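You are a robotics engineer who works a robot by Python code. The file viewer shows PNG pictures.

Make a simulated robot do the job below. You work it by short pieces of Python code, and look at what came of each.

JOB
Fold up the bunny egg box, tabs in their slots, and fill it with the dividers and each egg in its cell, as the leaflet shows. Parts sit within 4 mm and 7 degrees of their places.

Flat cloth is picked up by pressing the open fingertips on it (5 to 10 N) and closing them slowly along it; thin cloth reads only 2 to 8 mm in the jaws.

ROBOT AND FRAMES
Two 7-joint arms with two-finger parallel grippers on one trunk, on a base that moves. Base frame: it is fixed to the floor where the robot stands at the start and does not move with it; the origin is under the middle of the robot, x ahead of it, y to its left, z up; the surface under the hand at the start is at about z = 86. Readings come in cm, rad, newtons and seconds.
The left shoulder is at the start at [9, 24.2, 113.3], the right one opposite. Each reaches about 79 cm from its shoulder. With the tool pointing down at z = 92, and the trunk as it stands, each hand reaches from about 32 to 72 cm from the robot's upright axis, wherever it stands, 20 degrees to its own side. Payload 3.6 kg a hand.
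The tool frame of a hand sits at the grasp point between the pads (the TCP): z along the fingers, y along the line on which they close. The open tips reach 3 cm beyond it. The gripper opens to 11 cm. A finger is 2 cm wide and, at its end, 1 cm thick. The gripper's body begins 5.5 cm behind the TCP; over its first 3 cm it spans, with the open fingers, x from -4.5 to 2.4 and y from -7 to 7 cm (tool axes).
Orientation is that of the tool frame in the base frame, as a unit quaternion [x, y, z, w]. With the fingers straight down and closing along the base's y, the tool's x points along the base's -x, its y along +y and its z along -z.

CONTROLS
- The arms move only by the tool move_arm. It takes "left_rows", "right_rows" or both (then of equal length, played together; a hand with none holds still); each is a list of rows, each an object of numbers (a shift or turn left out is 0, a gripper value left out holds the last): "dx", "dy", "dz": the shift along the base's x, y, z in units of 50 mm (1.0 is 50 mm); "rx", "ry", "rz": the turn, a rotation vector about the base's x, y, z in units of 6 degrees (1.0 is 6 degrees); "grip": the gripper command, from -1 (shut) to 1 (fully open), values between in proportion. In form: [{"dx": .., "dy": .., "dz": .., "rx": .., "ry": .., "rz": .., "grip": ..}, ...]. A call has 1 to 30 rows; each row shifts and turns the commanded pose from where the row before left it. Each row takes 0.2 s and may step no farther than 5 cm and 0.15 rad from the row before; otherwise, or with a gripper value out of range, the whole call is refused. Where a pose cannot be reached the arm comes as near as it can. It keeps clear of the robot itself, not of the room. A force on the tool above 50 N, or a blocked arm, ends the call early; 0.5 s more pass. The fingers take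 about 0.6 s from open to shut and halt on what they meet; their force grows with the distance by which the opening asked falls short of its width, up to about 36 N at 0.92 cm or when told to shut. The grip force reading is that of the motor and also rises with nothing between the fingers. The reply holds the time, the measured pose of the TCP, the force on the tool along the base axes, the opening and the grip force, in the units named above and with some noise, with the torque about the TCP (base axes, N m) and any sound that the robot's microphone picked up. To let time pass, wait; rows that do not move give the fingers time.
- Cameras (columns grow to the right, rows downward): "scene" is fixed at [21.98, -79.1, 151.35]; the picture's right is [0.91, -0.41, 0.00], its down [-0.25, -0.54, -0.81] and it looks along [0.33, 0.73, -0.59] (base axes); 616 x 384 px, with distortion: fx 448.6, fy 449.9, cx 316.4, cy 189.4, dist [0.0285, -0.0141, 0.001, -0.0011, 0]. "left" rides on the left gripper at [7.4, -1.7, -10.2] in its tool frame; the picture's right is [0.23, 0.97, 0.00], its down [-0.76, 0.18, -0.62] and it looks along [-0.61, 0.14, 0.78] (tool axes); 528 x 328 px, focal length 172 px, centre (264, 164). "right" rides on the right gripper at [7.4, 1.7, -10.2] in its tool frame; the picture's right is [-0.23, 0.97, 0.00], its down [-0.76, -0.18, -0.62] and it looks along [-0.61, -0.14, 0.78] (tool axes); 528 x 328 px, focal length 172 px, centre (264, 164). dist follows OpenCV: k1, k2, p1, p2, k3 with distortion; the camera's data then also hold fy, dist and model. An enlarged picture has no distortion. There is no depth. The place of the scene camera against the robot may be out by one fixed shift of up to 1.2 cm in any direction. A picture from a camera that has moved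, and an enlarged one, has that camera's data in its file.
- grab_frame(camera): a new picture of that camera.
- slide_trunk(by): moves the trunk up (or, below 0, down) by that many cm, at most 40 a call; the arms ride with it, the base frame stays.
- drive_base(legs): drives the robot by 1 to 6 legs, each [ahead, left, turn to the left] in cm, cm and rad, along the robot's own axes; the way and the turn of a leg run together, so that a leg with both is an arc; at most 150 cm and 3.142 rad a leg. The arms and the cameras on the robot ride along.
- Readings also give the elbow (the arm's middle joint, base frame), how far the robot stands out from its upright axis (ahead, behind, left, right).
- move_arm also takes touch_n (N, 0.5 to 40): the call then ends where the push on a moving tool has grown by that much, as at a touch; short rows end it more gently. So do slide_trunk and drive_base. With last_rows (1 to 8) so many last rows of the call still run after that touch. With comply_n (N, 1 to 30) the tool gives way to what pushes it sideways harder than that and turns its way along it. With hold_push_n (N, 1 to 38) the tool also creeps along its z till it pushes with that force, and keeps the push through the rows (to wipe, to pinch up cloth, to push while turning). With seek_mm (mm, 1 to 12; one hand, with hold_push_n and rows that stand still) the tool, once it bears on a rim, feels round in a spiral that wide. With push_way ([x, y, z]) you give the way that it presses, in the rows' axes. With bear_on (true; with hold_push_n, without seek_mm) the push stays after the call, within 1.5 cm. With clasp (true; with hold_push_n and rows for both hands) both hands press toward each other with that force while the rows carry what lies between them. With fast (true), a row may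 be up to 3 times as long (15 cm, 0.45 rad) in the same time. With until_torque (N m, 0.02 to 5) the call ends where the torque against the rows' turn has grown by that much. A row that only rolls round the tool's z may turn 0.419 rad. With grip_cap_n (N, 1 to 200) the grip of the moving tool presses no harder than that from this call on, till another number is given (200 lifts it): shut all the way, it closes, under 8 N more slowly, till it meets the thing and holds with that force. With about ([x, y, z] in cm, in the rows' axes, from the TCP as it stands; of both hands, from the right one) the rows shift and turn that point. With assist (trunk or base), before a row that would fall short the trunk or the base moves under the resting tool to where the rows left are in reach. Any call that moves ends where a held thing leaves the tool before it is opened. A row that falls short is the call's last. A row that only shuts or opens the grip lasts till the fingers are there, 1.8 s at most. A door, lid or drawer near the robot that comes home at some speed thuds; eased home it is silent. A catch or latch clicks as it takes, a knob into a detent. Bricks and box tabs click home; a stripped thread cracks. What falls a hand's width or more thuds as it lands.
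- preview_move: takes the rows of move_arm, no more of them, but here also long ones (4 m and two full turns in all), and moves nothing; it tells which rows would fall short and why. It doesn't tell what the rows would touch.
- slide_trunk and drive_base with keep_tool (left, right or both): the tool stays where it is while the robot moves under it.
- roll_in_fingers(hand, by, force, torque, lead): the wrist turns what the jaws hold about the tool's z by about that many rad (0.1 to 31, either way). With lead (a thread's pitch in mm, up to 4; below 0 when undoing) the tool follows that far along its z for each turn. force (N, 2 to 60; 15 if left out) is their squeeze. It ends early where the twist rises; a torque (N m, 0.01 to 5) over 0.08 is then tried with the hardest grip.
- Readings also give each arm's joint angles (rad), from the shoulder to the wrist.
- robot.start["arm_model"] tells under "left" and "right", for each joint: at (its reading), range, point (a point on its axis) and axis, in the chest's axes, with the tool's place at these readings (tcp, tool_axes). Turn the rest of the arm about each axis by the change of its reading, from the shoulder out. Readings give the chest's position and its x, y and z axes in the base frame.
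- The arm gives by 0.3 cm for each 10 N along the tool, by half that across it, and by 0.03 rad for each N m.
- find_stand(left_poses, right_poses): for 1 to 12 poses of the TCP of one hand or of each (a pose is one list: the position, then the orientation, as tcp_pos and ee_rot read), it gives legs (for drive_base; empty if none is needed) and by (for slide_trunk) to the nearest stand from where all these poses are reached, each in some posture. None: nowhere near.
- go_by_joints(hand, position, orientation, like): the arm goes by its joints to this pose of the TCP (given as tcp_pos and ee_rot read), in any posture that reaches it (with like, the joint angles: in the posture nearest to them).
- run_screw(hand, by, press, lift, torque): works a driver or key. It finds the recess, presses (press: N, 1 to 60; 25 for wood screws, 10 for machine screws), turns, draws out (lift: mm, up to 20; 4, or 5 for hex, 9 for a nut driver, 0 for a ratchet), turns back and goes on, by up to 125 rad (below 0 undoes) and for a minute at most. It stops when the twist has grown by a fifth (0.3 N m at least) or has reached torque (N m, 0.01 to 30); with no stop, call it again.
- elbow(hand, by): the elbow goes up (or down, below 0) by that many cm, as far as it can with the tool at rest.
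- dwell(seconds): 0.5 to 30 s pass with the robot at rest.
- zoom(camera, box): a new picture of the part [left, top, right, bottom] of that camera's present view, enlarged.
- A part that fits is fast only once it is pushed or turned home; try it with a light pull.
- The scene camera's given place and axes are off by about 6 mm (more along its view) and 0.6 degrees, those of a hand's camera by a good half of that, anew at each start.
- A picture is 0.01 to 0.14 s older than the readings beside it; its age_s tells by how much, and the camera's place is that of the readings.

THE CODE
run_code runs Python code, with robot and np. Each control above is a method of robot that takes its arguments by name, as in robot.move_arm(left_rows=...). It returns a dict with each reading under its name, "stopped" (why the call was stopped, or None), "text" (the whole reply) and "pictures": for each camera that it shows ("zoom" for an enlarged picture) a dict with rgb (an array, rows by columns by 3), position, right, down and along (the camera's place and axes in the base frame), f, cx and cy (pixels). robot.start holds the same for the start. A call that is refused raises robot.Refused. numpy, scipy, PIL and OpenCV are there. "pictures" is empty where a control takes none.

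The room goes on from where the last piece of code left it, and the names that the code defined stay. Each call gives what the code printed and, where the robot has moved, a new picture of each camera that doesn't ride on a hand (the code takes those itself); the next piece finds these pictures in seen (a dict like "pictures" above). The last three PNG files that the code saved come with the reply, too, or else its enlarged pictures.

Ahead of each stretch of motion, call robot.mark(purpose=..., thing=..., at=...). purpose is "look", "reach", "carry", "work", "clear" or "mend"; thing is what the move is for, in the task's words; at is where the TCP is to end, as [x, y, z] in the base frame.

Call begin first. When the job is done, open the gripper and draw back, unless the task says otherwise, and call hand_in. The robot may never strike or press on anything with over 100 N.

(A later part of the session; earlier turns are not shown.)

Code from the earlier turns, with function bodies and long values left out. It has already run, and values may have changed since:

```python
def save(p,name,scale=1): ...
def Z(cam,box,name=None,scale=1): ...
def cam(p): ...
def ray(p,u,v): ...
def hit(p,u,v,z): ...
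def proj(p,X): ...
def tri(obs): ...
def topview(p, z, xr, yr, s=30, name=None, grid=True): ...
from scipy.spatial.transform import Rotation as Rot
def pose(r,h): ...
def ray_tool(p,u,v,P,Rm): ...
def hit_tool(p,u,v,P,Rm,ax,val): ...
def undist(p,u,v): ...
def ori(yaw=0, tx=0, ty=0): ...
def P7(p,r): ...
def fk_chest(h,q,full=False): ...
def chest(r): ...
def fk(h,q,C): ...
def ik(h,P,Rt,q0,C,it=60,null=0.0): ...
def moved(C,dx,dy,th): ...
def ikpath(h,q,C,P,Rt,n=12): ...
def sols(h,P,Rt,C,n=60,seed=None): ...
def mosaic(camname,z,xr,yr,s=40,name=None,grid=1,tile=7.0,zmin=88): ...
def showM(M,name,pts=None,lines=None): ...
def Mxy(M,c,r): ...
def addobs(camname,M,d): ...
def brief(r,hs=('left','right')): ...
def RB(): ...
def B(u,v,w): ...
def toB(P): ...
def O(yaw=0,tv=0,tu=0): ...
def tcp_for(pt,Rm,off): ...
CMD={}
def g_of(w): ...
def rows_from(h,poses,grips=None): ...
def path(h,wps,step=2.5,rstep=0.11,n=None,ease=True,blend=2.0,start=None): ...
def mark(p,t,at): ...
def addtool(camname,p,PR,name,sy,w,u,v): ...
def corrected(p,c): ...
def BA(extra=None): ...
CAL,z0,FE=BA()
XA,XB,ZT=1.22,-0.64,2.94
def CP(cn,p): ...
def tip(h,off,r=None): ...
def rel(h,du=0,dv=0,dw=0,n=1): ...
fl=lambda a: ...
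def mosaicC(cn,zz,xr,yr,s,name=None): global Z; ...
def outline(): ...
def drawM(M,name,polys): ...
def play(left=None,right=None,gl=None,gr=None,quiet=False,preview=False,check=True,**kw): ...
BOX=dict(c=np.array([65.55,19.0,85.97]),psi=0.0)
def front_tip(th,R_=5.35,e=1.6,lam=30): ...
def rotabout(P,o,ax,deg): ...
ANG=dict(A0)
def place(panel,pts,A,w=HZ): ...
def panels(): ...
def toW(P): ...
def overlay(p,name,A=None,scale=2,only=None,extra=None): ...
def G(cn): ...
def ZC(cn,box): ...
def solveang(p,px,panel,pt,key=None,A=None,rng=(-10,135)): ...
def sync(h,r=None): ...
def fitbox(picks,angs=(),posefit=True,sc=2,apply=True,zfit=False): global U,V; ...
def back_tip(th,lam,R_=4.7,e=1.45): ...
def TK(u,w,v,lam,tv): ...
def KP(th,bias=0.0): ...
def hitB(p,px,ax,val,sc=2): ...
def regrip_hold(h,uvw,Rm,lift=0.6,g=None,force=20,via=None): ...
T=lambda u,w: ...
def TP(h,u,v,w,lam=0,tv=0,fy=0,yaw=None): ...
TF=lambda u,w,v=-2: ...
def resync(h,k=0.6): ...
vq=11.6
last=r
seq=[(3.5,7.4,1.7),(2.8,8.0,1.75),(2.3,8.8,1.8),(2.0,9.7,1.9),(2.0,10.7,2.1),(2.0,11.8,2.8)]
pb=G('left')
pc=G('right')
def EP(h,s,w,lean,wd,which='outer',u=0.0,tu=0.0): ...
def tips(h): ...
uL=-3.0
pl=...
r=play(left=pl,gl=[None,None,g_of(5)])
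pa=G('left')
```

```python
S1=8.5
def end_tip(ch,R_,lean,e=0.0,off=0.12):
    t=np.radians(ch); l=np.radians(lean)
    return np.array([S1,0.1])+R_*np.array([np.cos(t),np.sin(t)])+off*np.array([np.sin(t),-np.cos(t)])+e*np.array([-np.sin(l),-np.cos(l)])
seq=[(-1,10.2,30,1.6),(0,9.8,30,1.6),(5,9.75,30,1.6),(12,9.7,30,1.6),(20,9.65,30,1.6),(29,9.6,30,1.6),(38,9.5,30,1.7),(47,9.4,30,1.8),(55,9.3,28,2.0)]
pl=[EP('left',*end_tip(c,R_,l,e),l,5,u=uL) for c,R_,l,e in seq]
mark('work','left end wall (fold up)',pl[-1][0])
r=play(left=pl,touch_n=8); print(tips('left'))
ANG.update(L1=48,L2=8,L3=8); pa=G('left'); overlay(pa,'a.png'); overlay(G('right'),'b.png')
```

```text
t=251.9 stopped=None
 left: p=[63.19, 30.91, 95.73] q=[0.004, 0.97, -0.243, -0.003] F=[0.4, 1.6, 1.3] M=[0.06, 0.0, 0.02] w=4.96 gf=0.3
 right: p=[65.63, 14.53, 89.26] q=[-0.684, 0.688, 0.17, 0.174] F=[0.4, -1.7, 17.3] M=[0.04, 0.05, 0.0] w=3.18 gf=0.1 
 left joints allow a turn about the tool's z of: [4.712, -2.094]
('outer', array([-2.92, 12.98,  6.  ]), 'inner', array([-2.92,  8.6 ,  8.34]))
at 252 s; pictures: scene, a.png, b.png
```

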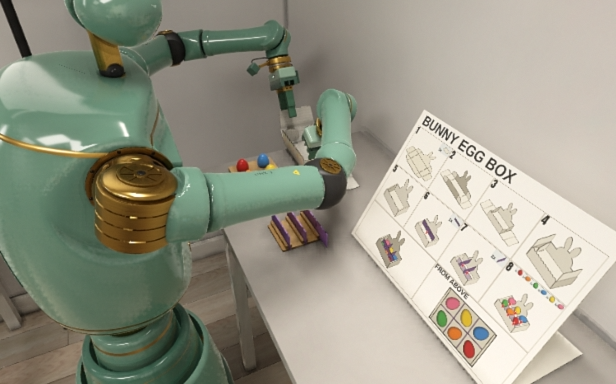

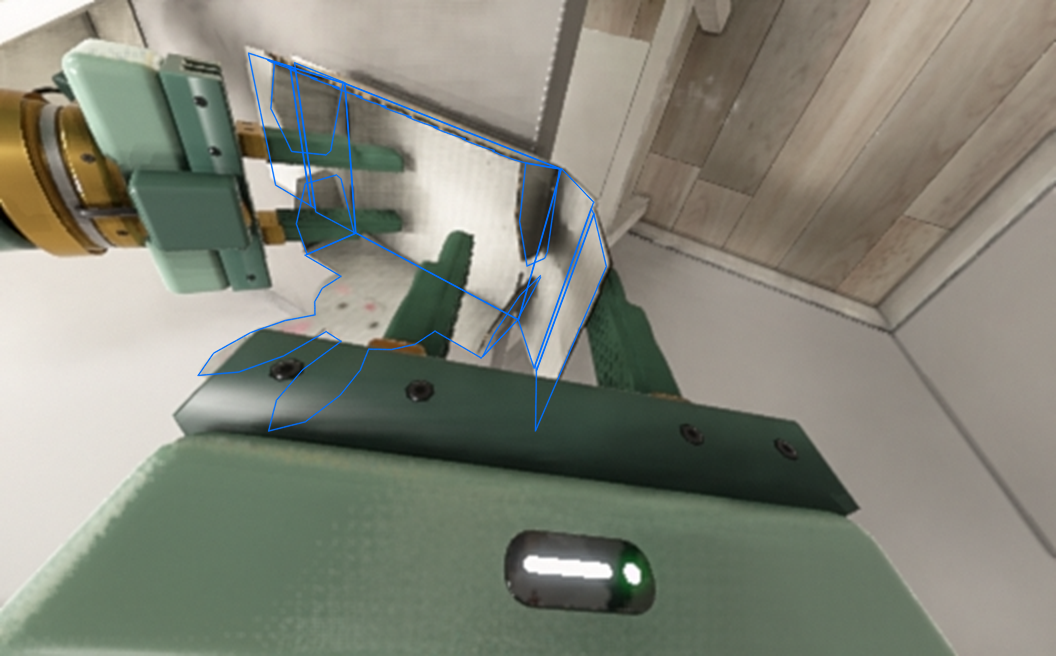

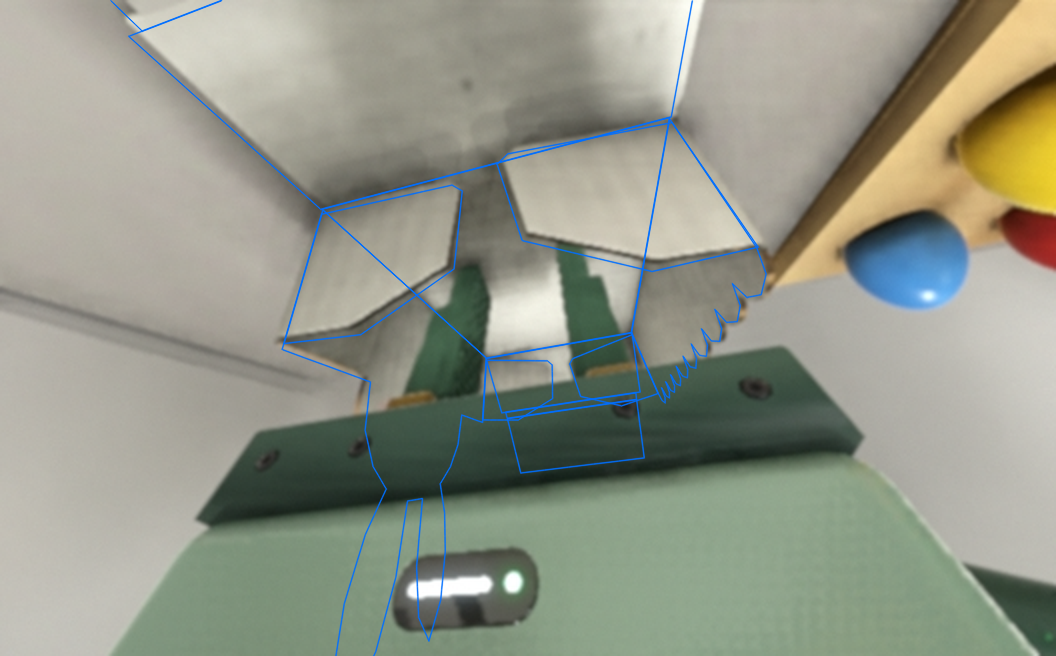

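```python
seq=[(58,7.0,29),(62,6.3,28),(67,5.5,25),(72,4.7,20),(78,3.9,14),(83,3.3,8),(87,2.9,3),(89,2.75,0)]
pl=[EP('left',*end_tip(c,R_,l),l,5,u=uL) for c,R_,l in seq]
mark('work','left end wall (fold up)',pl[-1][0])
r=play(left=pl,touch_n=7); print(tips('left'))
ANG.update(L1=88,L2=2,L3=2,FL=88,KL=88); pa=G('left'); overlay(pa,'a.png'); z=ZC('left',[210,70,330,180]); save(z,'b.png',2)
```

```text
t=254.2 stopped=stopped in row 5 (left hand): the force on the tool changed by as much as was asked; the commanded pose now lies on the row's line, as far along as the tool got
 left: p=[63.21, 28.02, 94.44] q=[0.005, 0.984, -0.18, -0.003] F=[0.6, 0.8, 0.1] M=[0.01, -0.01, 0.0] w=4.96 gf=0.5
 right: p=[65.64, 14.52, 89.26] q=[-0.684, 0.688, 0.17, 0.174] F=[-0.6, -1.3, 19.0] M=[0.08, 0.09, 0.03] w=3.19 gf=0.0 
 left joints allow a turn about the tool's z of: [4.887, -1.92] | stopped in row 5 (left hand): the force on the tool changed by as much as was asked; the commanded pose now lies on the row's line, as far along as the tool got
('outer', array([-2.88, 10.56,  4.84]), 'inner', array([-2.89,  5.93,  6.6 ]))
at 254 s; pictures: scene, a.png, b.png
```

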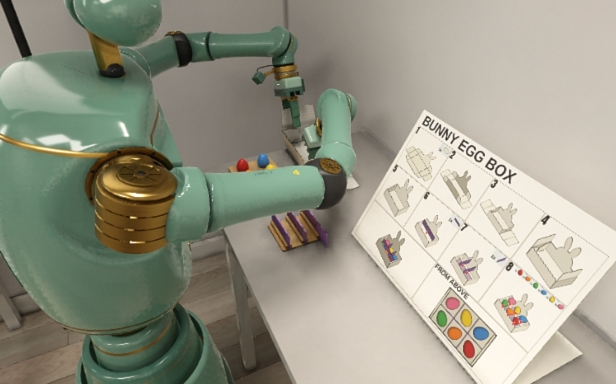

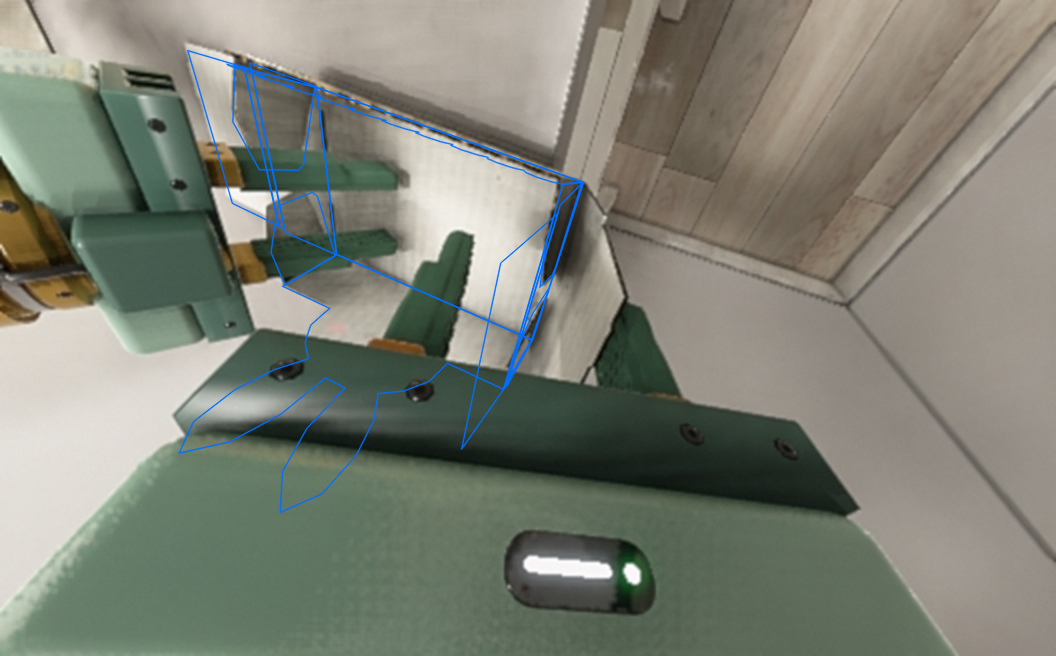

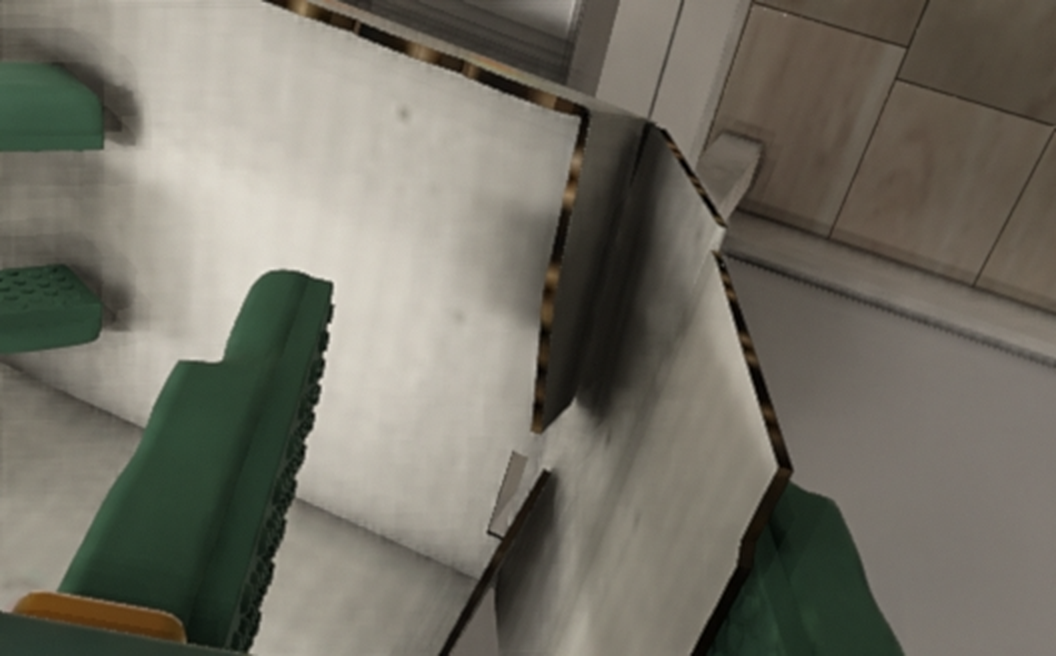

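```python
seq=[(10.95,4.9,15),(11.3,4.6,9),(11.1,3.8,8),(10.6,3.0,9),(9.9,2.85,9),(9.35,2.85,7),(8.95,2.85,3),(8.8,2.85,1)]
pl=[EP('left',s,w,l,5,u=uL) for s,w,l in seq]
mark('work','left end wall (fold up)',pl[-1][0])
r=play(left=pl,touch_n=7); print(tips('left'))
pa=G('left'); overlay(pa,'a.png'); z=ZC('left',[210,70,330,180]); save(z,'b.png',2)
```

```text
t=255.8 stopped=stopped in row 4 (left hand): the force on the tool changed by as much as was asked; the commanded pose now lies on the row's line, as far along as the tool got
 left: p=[63.05, 28.05, 93.47] q=[0.002, 0.998, -0.064, 0.002] F=[0.8, 1.0, 2.2] M=[-0.01, 0.02, -0.04] w=4.96 gf=0.3
 right: p=[65.64, 14.52, 89.26] q=[-0.684, 0.688, 0.17, 0.174] F=[-0.8, -2.2, 18.1] M=[0.07, 0.05, 0.0] w=3.19 gf=0.0 
 left joints allow a turn about the tool's z of: [4.887, -1.745] | stopped in row 4 (left hand): the force on the tool changed by as much as was asked; the commanded pose now lies on the row's line, as far along as the tool got
('outer', array([-3.02, 11.4 ,  4.27]), 'inner', array([-3.01,  6.48,  4.9 ]))
at 256 s; pictures: scene, a.png, b.png
```

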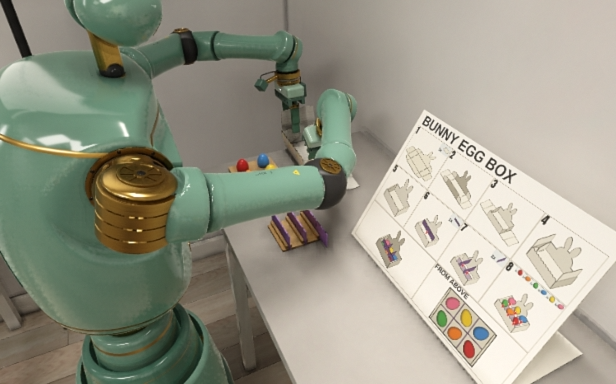

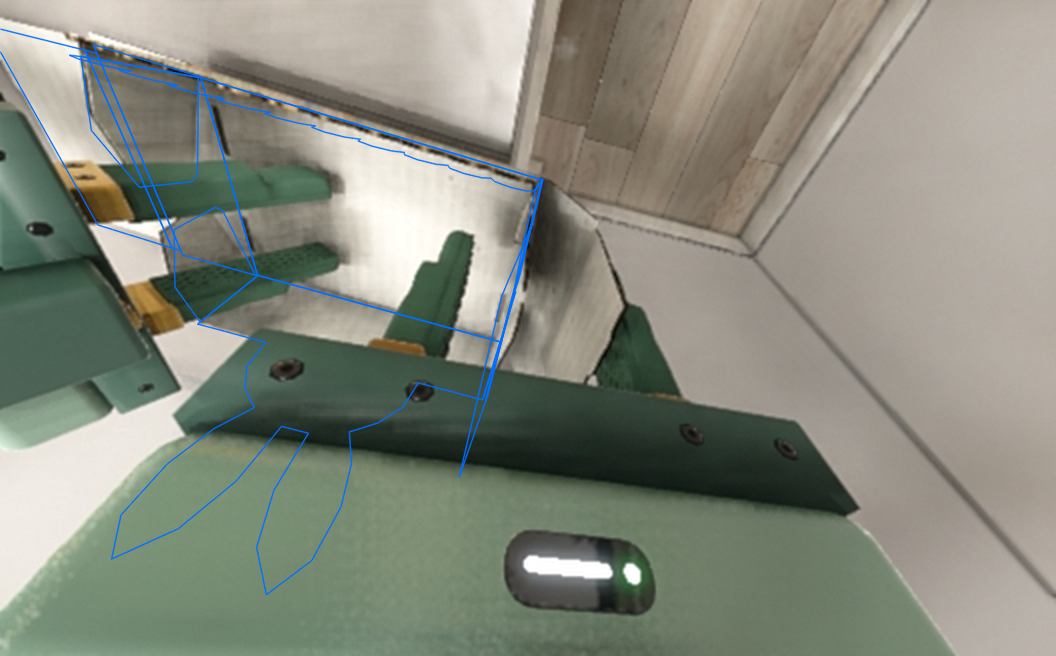

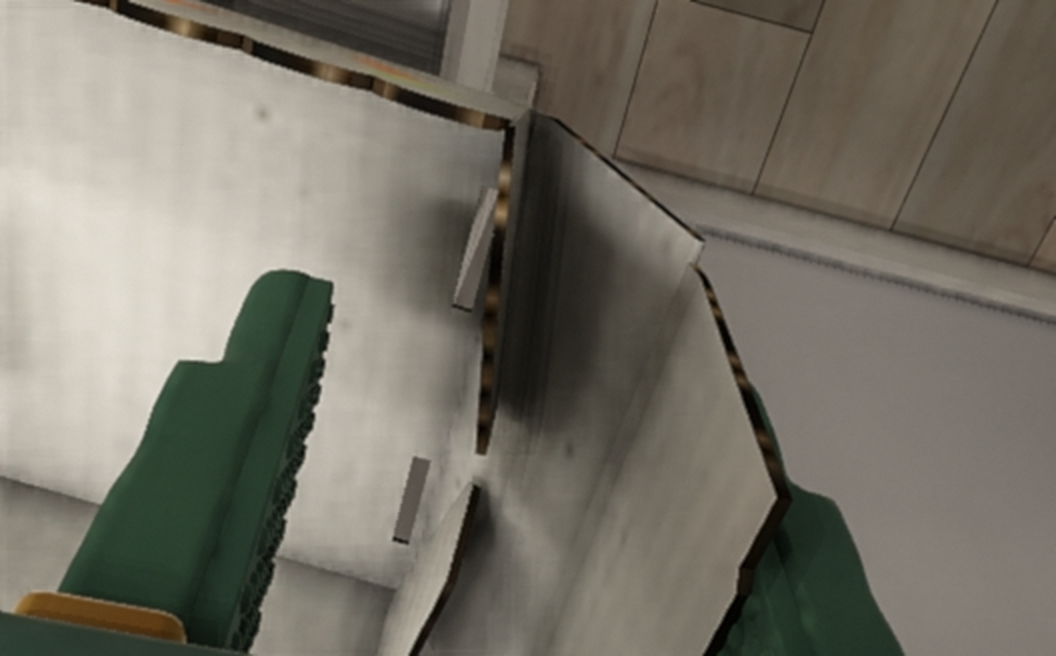

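```python
seq=[(11.9,4.6,3),(12.45,4.5,-4),(12.5,3.7,-6),(12.2,2.8,-5),(11.5,2.5,2),(10.7,2.5,10),(10.0,2.6,12),(9.45,2.7,9),(9.05,2.75,5),(8.85,2.8,2)]
pl=[EP('left',s,w,l,5,u=uL) for s,w,l in seq]
mark('work','left end wall (fold up)',pl[-1][0])
r=play(left=pl,touch_n=7); print(tips('left'))
pa=G('left'); overlay(pa,'a.png'); z=ZC('left',[210,70,330,180]); save(z,'b.png',2)
```

```text
t=258.8 stopped=None
 left: p=[63.03, 24.93, 91.71] q=[0.006, 1.0, -0.017, 0.0] F=[-0.5, 0.8, 0.0] M=[0.01, -0.01, 0.01] w=4.96 gf=0.7
 right: p=[65.64, 14.53, 89.26] q=[-0.684, 0.688, 0.17, 0.174] F=[-1.6, -1.1, 18.2] M=[0.02, 0.06, 0.01] w=3.19 gf=0.1 
 left joints allow a turn about the tool's z of: [4.887, -1.571]
('outer', array([-3.01,  8.57,  2.72]), 'inner', array([-3.04,  3.62,  2.89]))
at 259 s; pictures: scene, a.png, b.png
```

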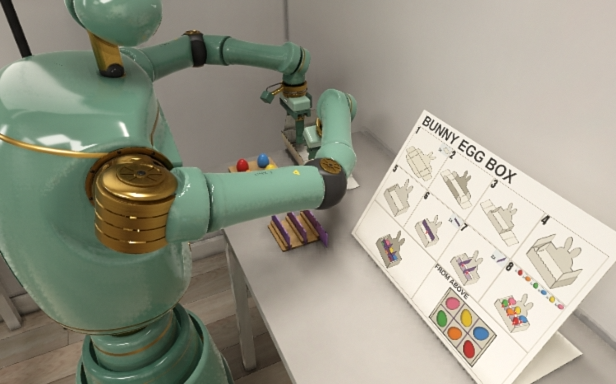

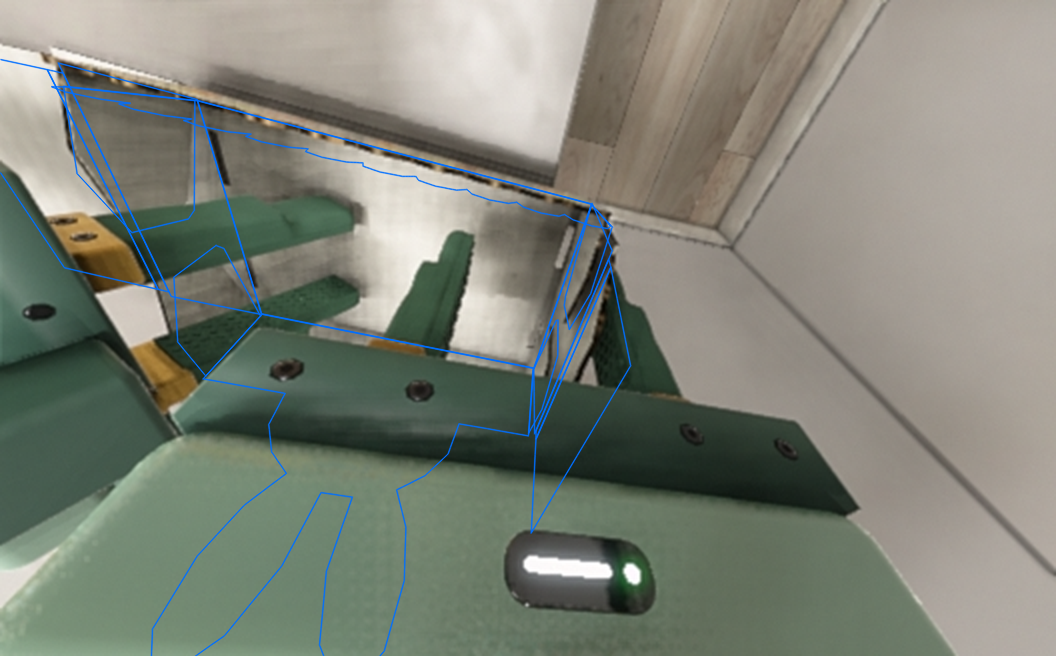

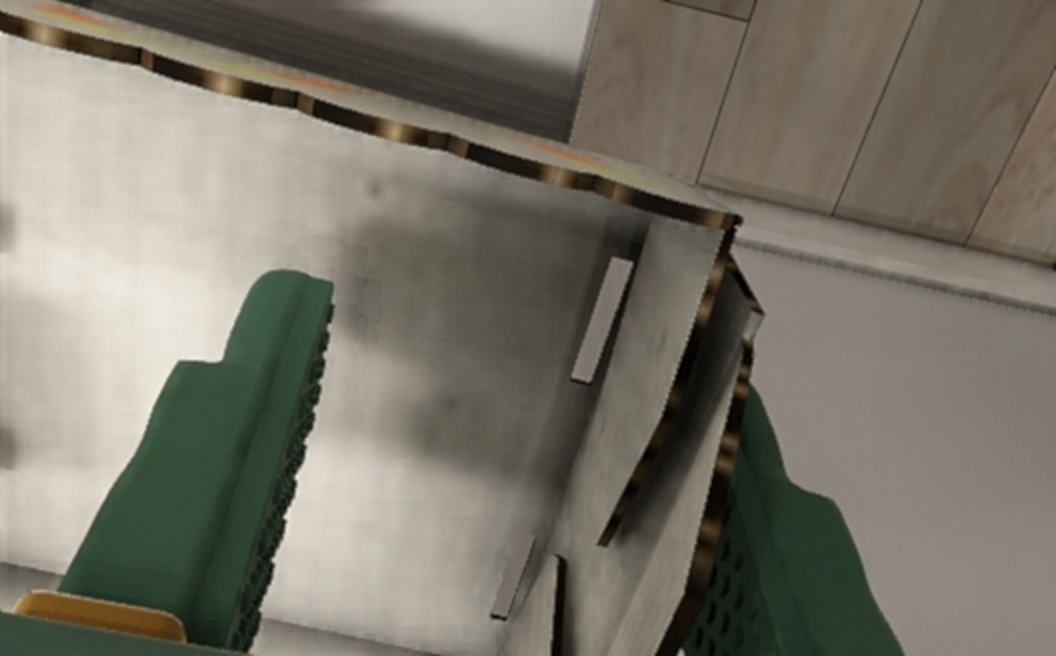

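```python
pr_=G('right')
fitbox([(z,(602,320),'B',(-2.85,7.975)),(z,(513,577),'B',(2.85,7.975)),(pa,(219,158),'B',(-2.85,-7.975)),(z,(728,222),'F',(-9.92,8.2),0.085),(z,(604,546),'FL',(-8.37,13.15),0.085),(z,(557,556),'KL',(8.37,13.15),0.085)],('F','FL','KL'),apply=False)
for px in ((757,315),(748,342),(700,590)): print(hitB(z,px,0,-5.42 if px[1]<330 else (-5.1 if px[1]<400 else -4.87)).round(2))
overlay(pr_,'a.png'); zs=ZC('scene',[270,80,350,160]); save(zs,'b.png',2)
```

```text
box [65.22 18.48] -0.1 {'F': np.float64(83.7), 'FL': np.float64(87.6), 'KL': np.float64(92.9)} err [0.29 0.24 0.21 0.02 0.22 0.83]
[-5.42  8.7   4.42]
[-5.1  8.7  4.5]
[-4.87  7.56  9.28]
at 259 s; pictures: a.png, b.png
```

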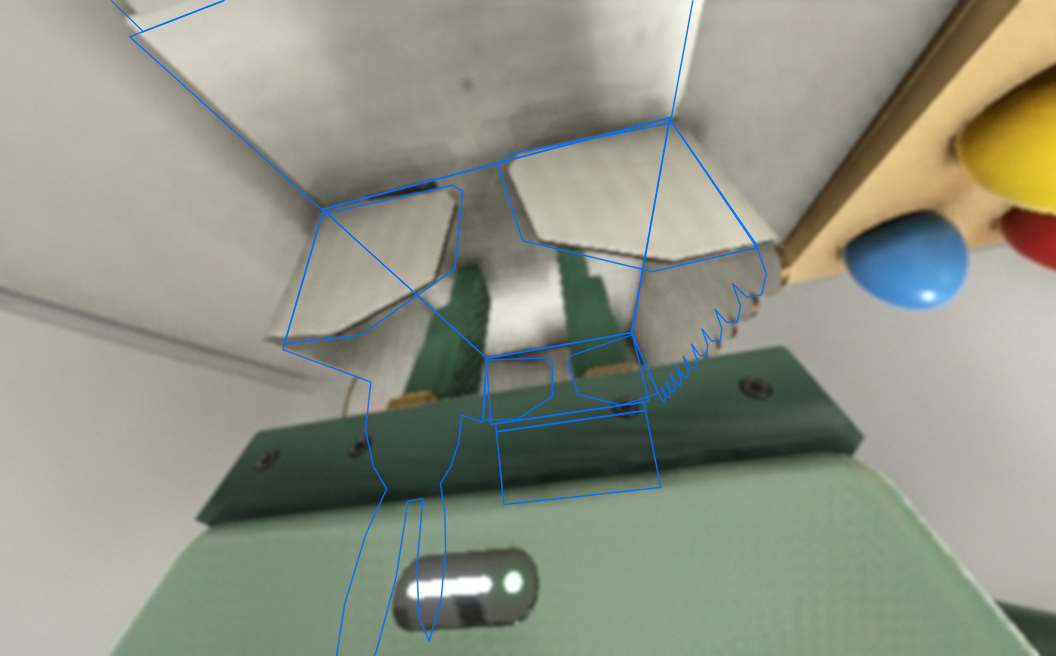

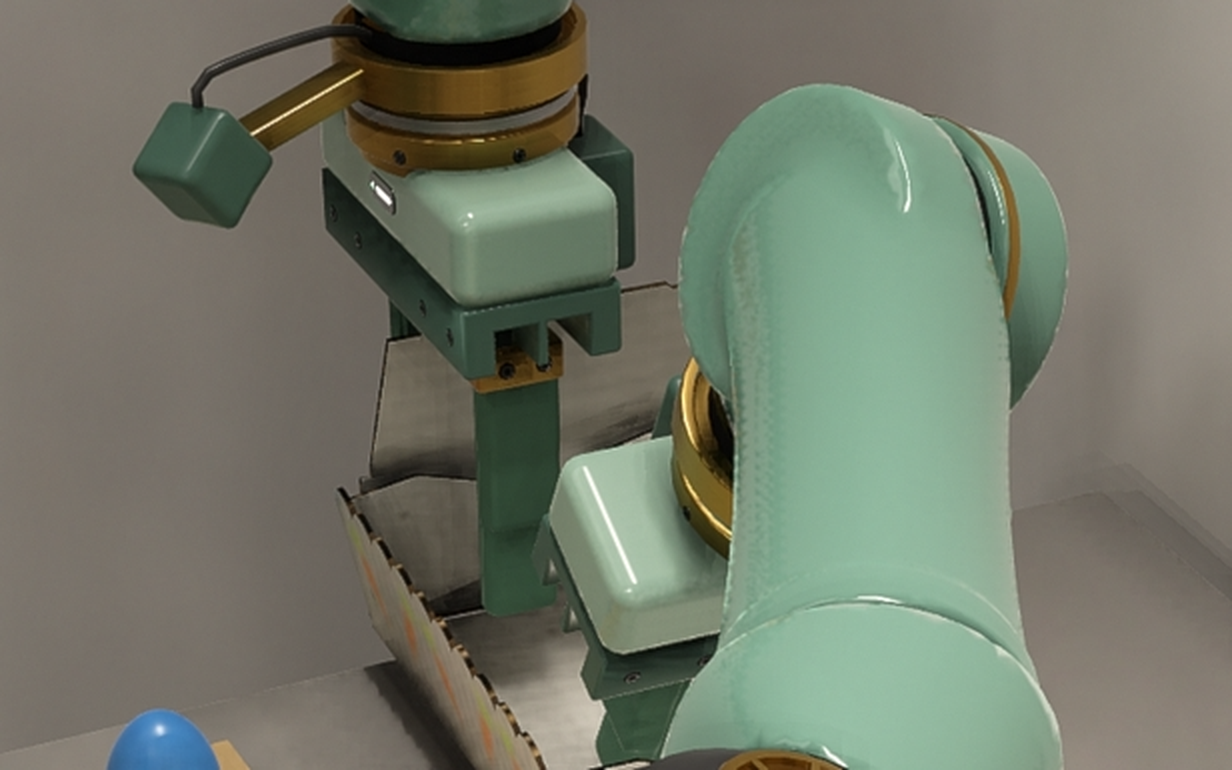

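```python
CALold=dict(CAL)
CAL,z0,FE2=BA(extra=lambda x:[(x[18]-86.14)/0.03])
c=np.mean([FE2[k] for k in('sLB','sLF','sRB','sRF')],0); d=FE2['sLB']+FE2['sLF']-FE2['sRB']-FE2['sRF']; ps=np.arctan2(-d[0],d[1])
print(c,np.degrees(ps))
Rz=np.array([[np.cos(ps),np.sin(ps)],[-np.sin(ps),np.cos(ps)]])
for k in FE2: print(k,(Rz@(FE2[k]-c)).round(2),end='; ')
z=ZC('left',[210,70,330,180]); pa=G('left'); pr_=G('right')
fitbox([(z,(602,320),'B',(-2.85,7.975)),(z,(513,577),'B',(2.85,7.975)),(pa,(219,158),'B',(-2.85,-7.975)),(z,(728,222),'F',(-9.92,8.2),0.085),(z,(604,546),'FL',(-8.37,13.15),0.085),(z,(557,556),'KL',(5.85,13.15),0.085)],('F','FL','KL'),apply=False)
for px in ((602,320),(513,577)): print(hitB(z,px,2,0.17).round(2))
print(hitB(pa,(219,158),2,0.17).round(2))
```

```text
rms 0.5 z0 86.13 tip [ 1.1  -0.76  2.87]
sd z0, f0 [0.03 0.05 0.06]
scene [ 0.33 -0.7   0.57] [ 0.33 -0.11 -0.18]
left [-0.17  0.23  0.17] [-0.04  0.21 -0.62]
right [ 0.17 -0.07  0.07] [-0.48 -0.27  0.44]
left [ 34.  23. 123.] [ 0.04  0.03 -0.06] [-0.07 -0.05 -0.01]
left [ 45.  23. 123.] [0.01 0.01 0.02] [-0.02  0.08 -0.05]
left [ 62.  25. 100.] [-0.05 -0.02  0.04] [ 0.08  0.   -0.01]
right [ 32. -10. 125.] [-0.02  0.03 -0.01] [-0.02 -0.02  0.  ]
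right [ 44. -10. 125.] [ 0.1  -0.    0.06] [-0.09  0.08  0.06]
right [ 69.  -7. 107.] [ 0.01 -0.03 -0.08] [0.07 0.03 0.01]
[65.24409658  7.15575347] 2.6079644386848324
A [-1.32 12.17]; B [ -0.21 -10.46]; C [ 2.88 -3.23]; D [-4.05  3.9 ]; cBL [ 8.33 13.13]; cBR [  8.33 -13.13]; cFL [-8.36 13.1 ]; cFR [ -8.35 -13.11]; eyeL [12.26  1.41]; hR [10.09 -4.38]; iLB [ 4.85 18.17]; iLF [-4.88 18.14]; iRB [  4.81 -18.19]; iRF [ -4.85 -18.17]; sLB [2.84 7.96]; sLF [-2.84  7.95]; sRB [ 2.85 -7.95]; sRF [-2.85 -7.96]; wBL [10.06  8.18]; wBR [10.05 -8.2 ]; box [65.65 18.44] -1.8 {'F': np.float64(76.7), 'FL': np.float64(88.0), 'KL': np.float64(87.6)} err [0.19 0.18 0.09 0.1  0.12 0.51]
[-2.93  7.75  0.17]
[2.76 7.67 0.17]
[-3.16 -8.08  0.17]
at 259 s; pictures: 453_zoom.png
```

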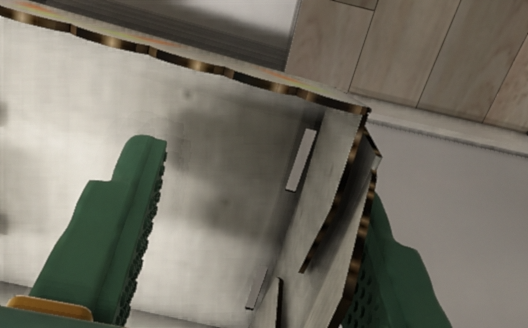

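```python
BOX['c']=BOX['c']+np.array([-0.17,-0.19,0]); BOX['psi']=-1.05; U=RB().apply([1,0,0]); V=RB().apply([0,1,0])
aH=8.52; E1,E2=13.1,13.68; PAN=panels(); ANG.update(F=77.5,K=79.5,FL=88,KL=88,KR=90,L1=86,L2=8,L3=8)
resync('left',0.5); print(tips('left'))
seq=[(8.85,3.6,2,4.6),(8.85,4.7,1,4.2),(8.75,5.8,0,3.8),(8.4,6.4,0,3.6),(7.9,6.6,0,3.6),(7.3,6.6,0,3.6),(6.7,6.4,0,3.6),(6.1,6.1,0,3.6),(5.7,5.7,0,3.6),(5.4,5.3,0,3.6)]
pl=[EP('left',s,w,l,wd,u=-2.8) for s,w,l,wd in seq]
mark('work','left inner flap (roll over)',pl[-1][0])
r=play(left=pl,gl=[g_of(q[3]) for q in seq],touch_n=7); print(tips('left'))
ANG.update(L1=88,L2=42,L3=42); pa=G('left'); overlay(pa,'a.png'); z=ZC('left',[210,70,350,180]); save(z,'b.png',2); zs=ZC('scene',[270,100,340,170]); save(zs,'c.png',2)
```

```text
('outer', array([-2.94,  8.73,  2.72]), 'inner', array([-2.91,  3.78,  2.89]))
t=262.1 stopped=None
 left: p=[63.11, 22.25, 94.34] q=[0.009, 1.0, -0.002, 0.001] F=[0.2, 1.0, 2.4] M=[0.07, 0.02, 0.0] w=3.57 gf=0.6
 right: p=[65.64, 14.52, 89.26] q=[-0.683, 0.688, 0.171, 0.174] F=[-0.8, -1.8, 18.3] M=[0.08, 0.11, -0.01] w=3.19 gf=0.1 
 left joints allow a turn about the tool's z of: [5.061, -1.92]
('outer', array([-2.79,  5.45,  5.42]), 'inner', array([-2.79,  1.88,  5.44]))
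at 262 s; pictures: scene, a.png, b.png, c.png
```

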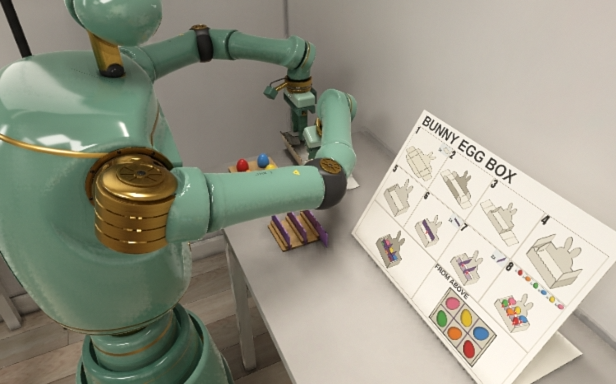

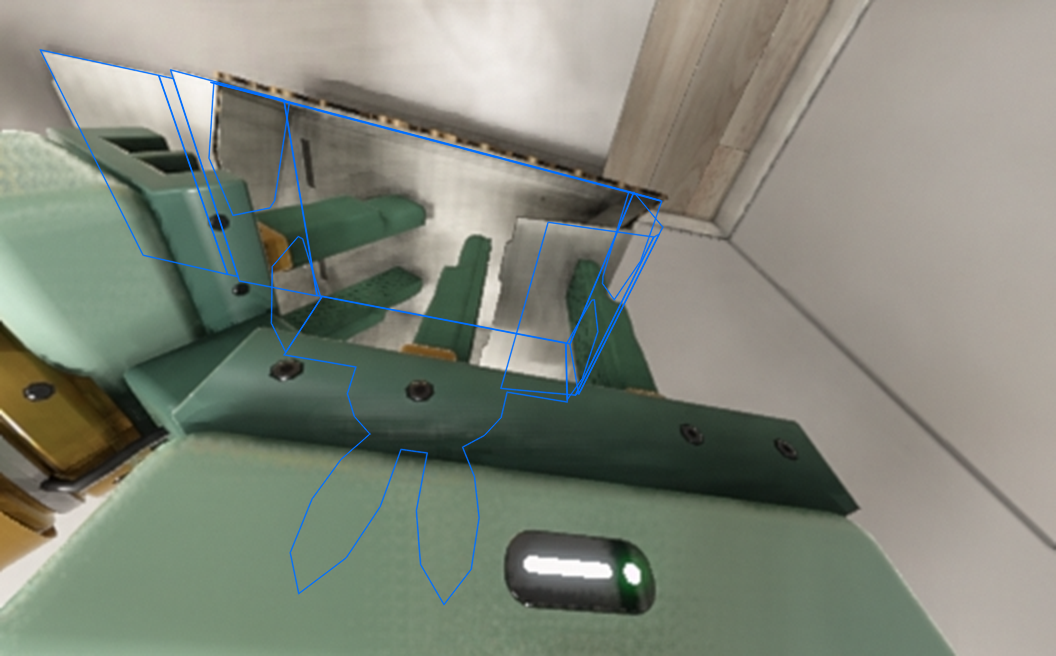

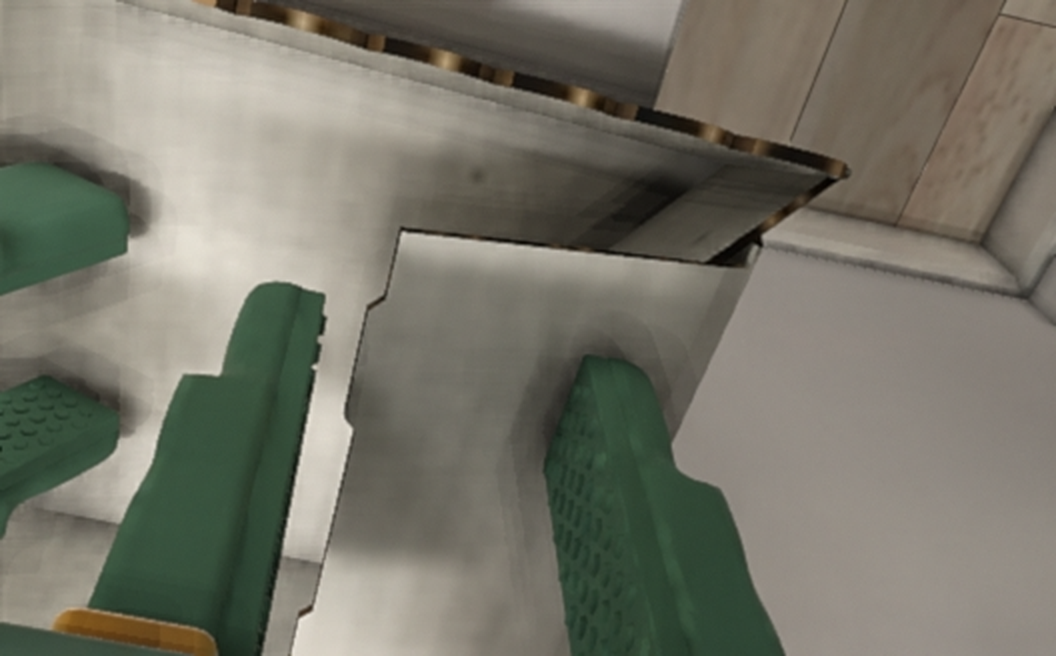

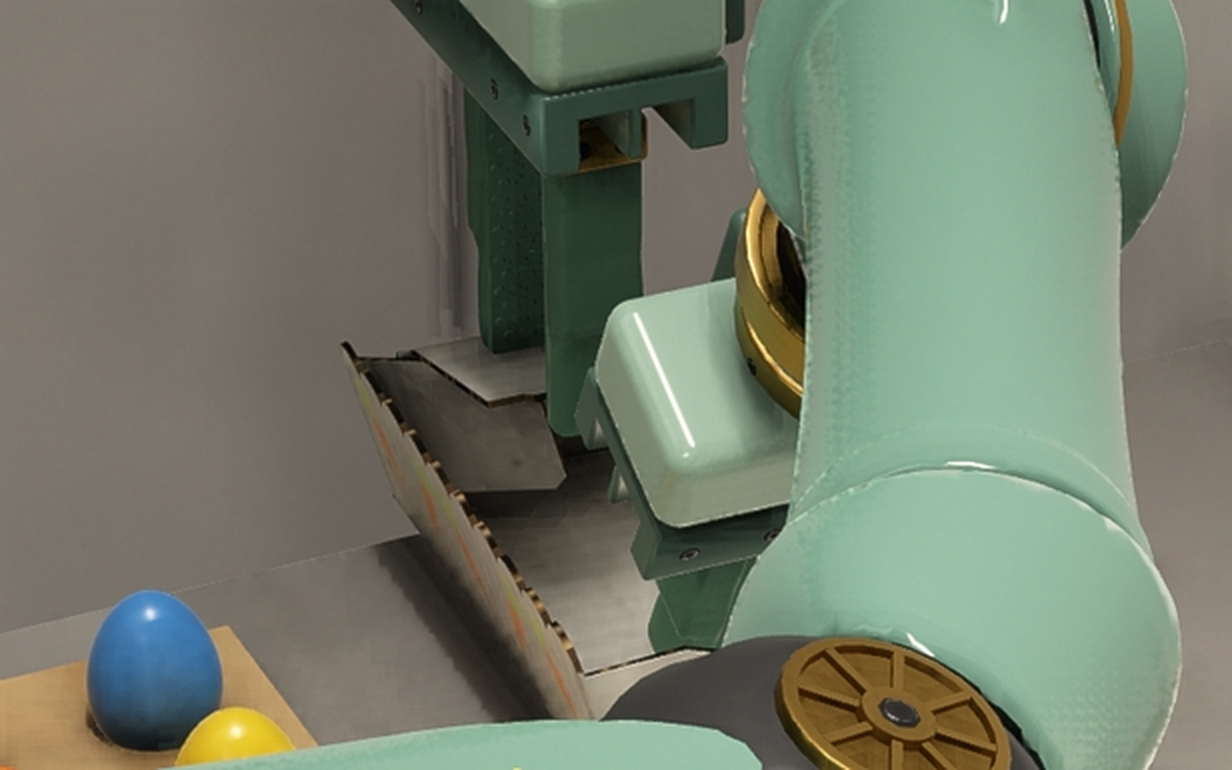

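```python
pr_=G('right')
fitbox([(z,(401,230),'L3',(-4.87,18.19)),(z,(760,243),'L1',(-5.42,13.1),0.085),(z,(742,266),'L3',(-5.08,13.68),0.0),(z,(843,175),'F',(-9.92,8.2),0.085),(zs,(556,488),'FL',(-5.55,12.8)),(zs,(566,476),'FL',(-5.85,13.15)),(zs,(490,404),'L3',(-4.87,18.19)),(zs,(358,359),'F',(-9.92,8.2))],('F','FL','L1','L2','L3'),posefit=False)
overlay(zs,'a.png',only=('F','FL','KL','L1','L2','L3','B')); overlay(z,'b.png',only=('F','FL','KL','L1','L2','L3','B'))
zr=ZC('right',[170,110,400,215]); overlay(zr,'c.png')
```

```text
box [65.55 18.53] -1.05 {'F': np.float64(76.7), 'FL': np.float64(126.2), 'L1': np.float64(101.5), 'L2': np.float64(32.5), 'L3': np.float64(36.9)} err [0.16 0.08 0.14 0.16 0.07 0.09 0.23 0.2 ]
at 262 s; pictures: a.png, b.png, c.png
```

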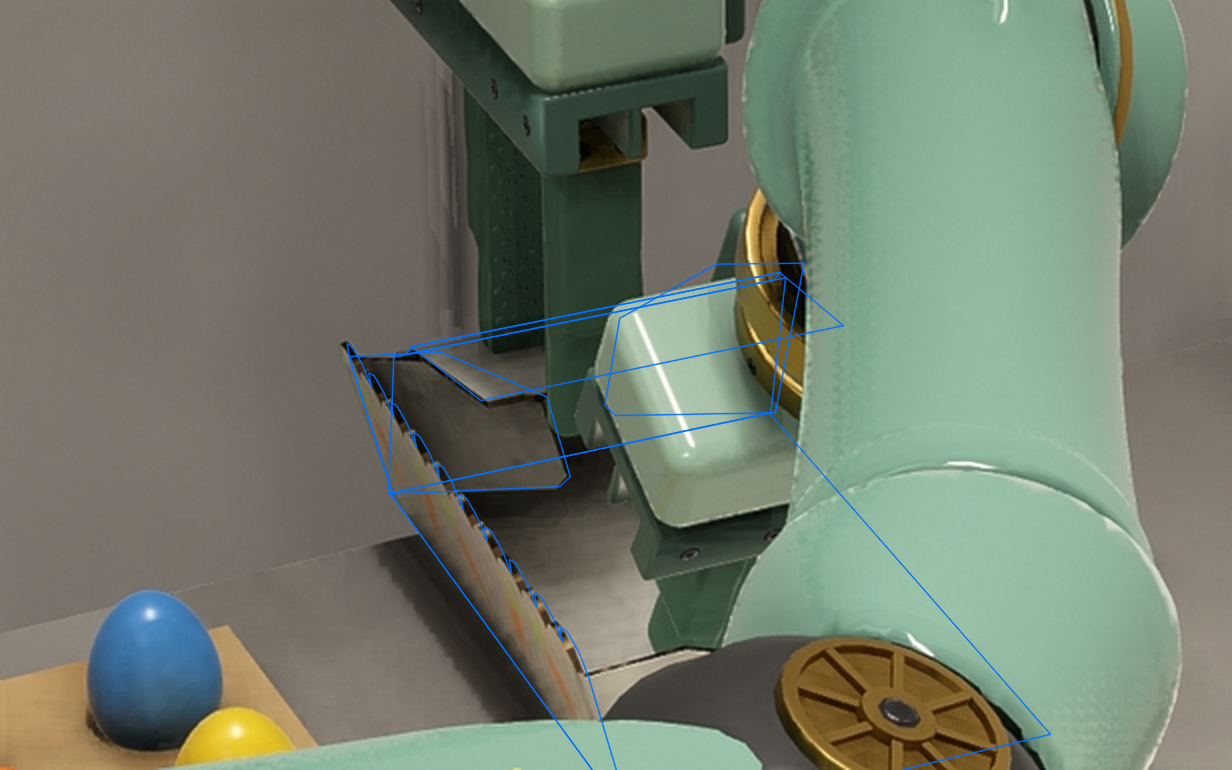

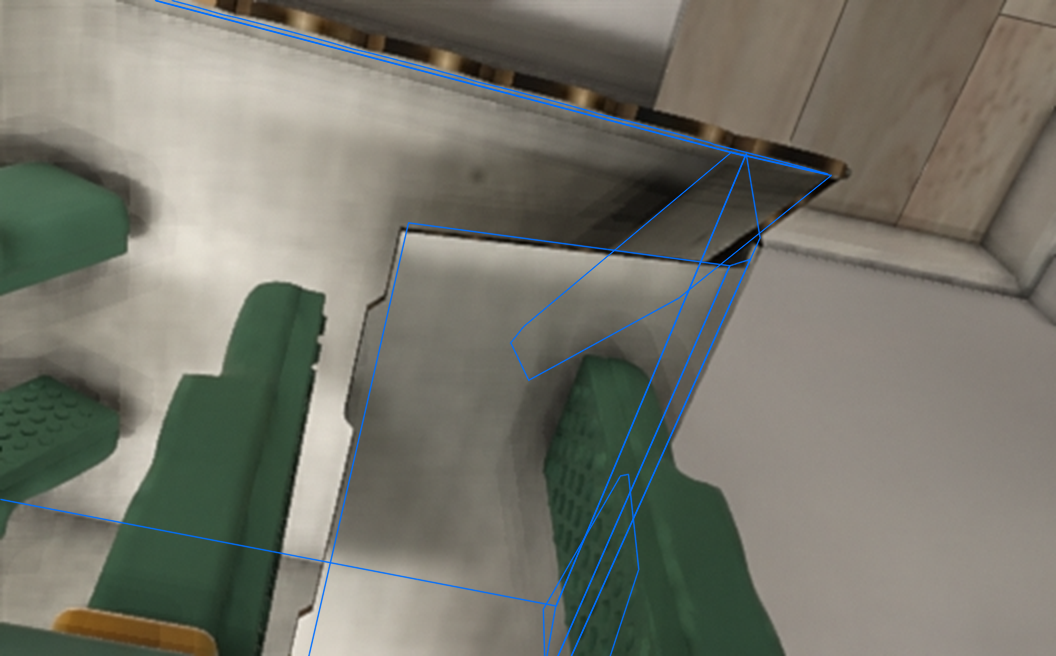

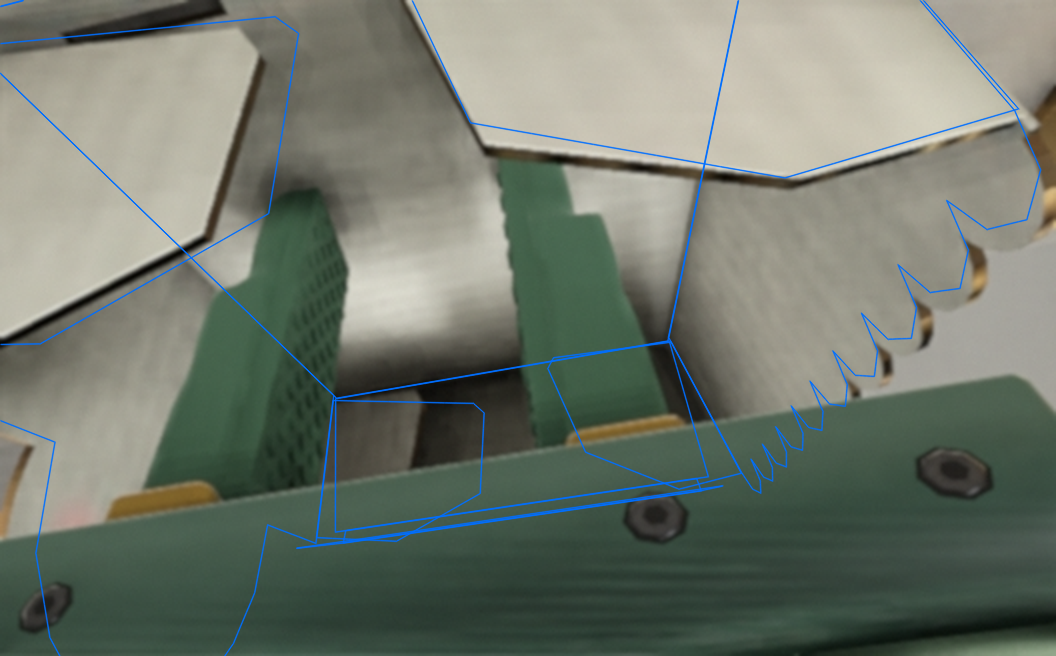

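```python
seq=[(5.75,5.45),(6.1,5.5),(6.45,5.5),(6.7,5.45)]
pl=[EP('left',s,w,0,3.6,u=-2.8) for s,w in seq]
mark('mend','left end wall',pl[-1][0])
r=play(left=pl,touch_n=6); print(tips('left'))
ANG.update(L1=87,L2=38,L3=40,FL=95,KL=95); z=ZC('left',[210,70,350,180]); overlay(z,'b.png',only=('F','FL','KL','L1','L2','L3','B')); zs=ZC('scene',[270,100,340,170]); overlay(zs,'a.png',only=('F','FL','KL','L1','L2','L3','B')); zr=ZC('right',[120,110,400,215]); overlay(zr,'c.png')
```

```text
t=263.5 stopped=None
 left: p=[63.14, 23.43, 94.44] q=[0.009, 1.0, -0.003, 0.001] F=[-0.6, -0.2, 4.9] M=[0.07, 0.02, 0.0] w=3.54 gf=0.0
 right: p=[65.64, 14.52, 89.26] q=[-0.683, 0.688, 0.171, 0.174] F=[1.0, -0.5, 17.3] M=[0.1, 0.07, 0.03] w=3.19 gf=0.1 
 left joints allow a turn about the tool's z of: [5.061, -1.571]
('outer', array([-2.78,  6.61,  5.52]), 'inner', array([-2.78,  3.07,  5.54]))
at 264 s; pictures: scene, b.png, a.png, c.png
```

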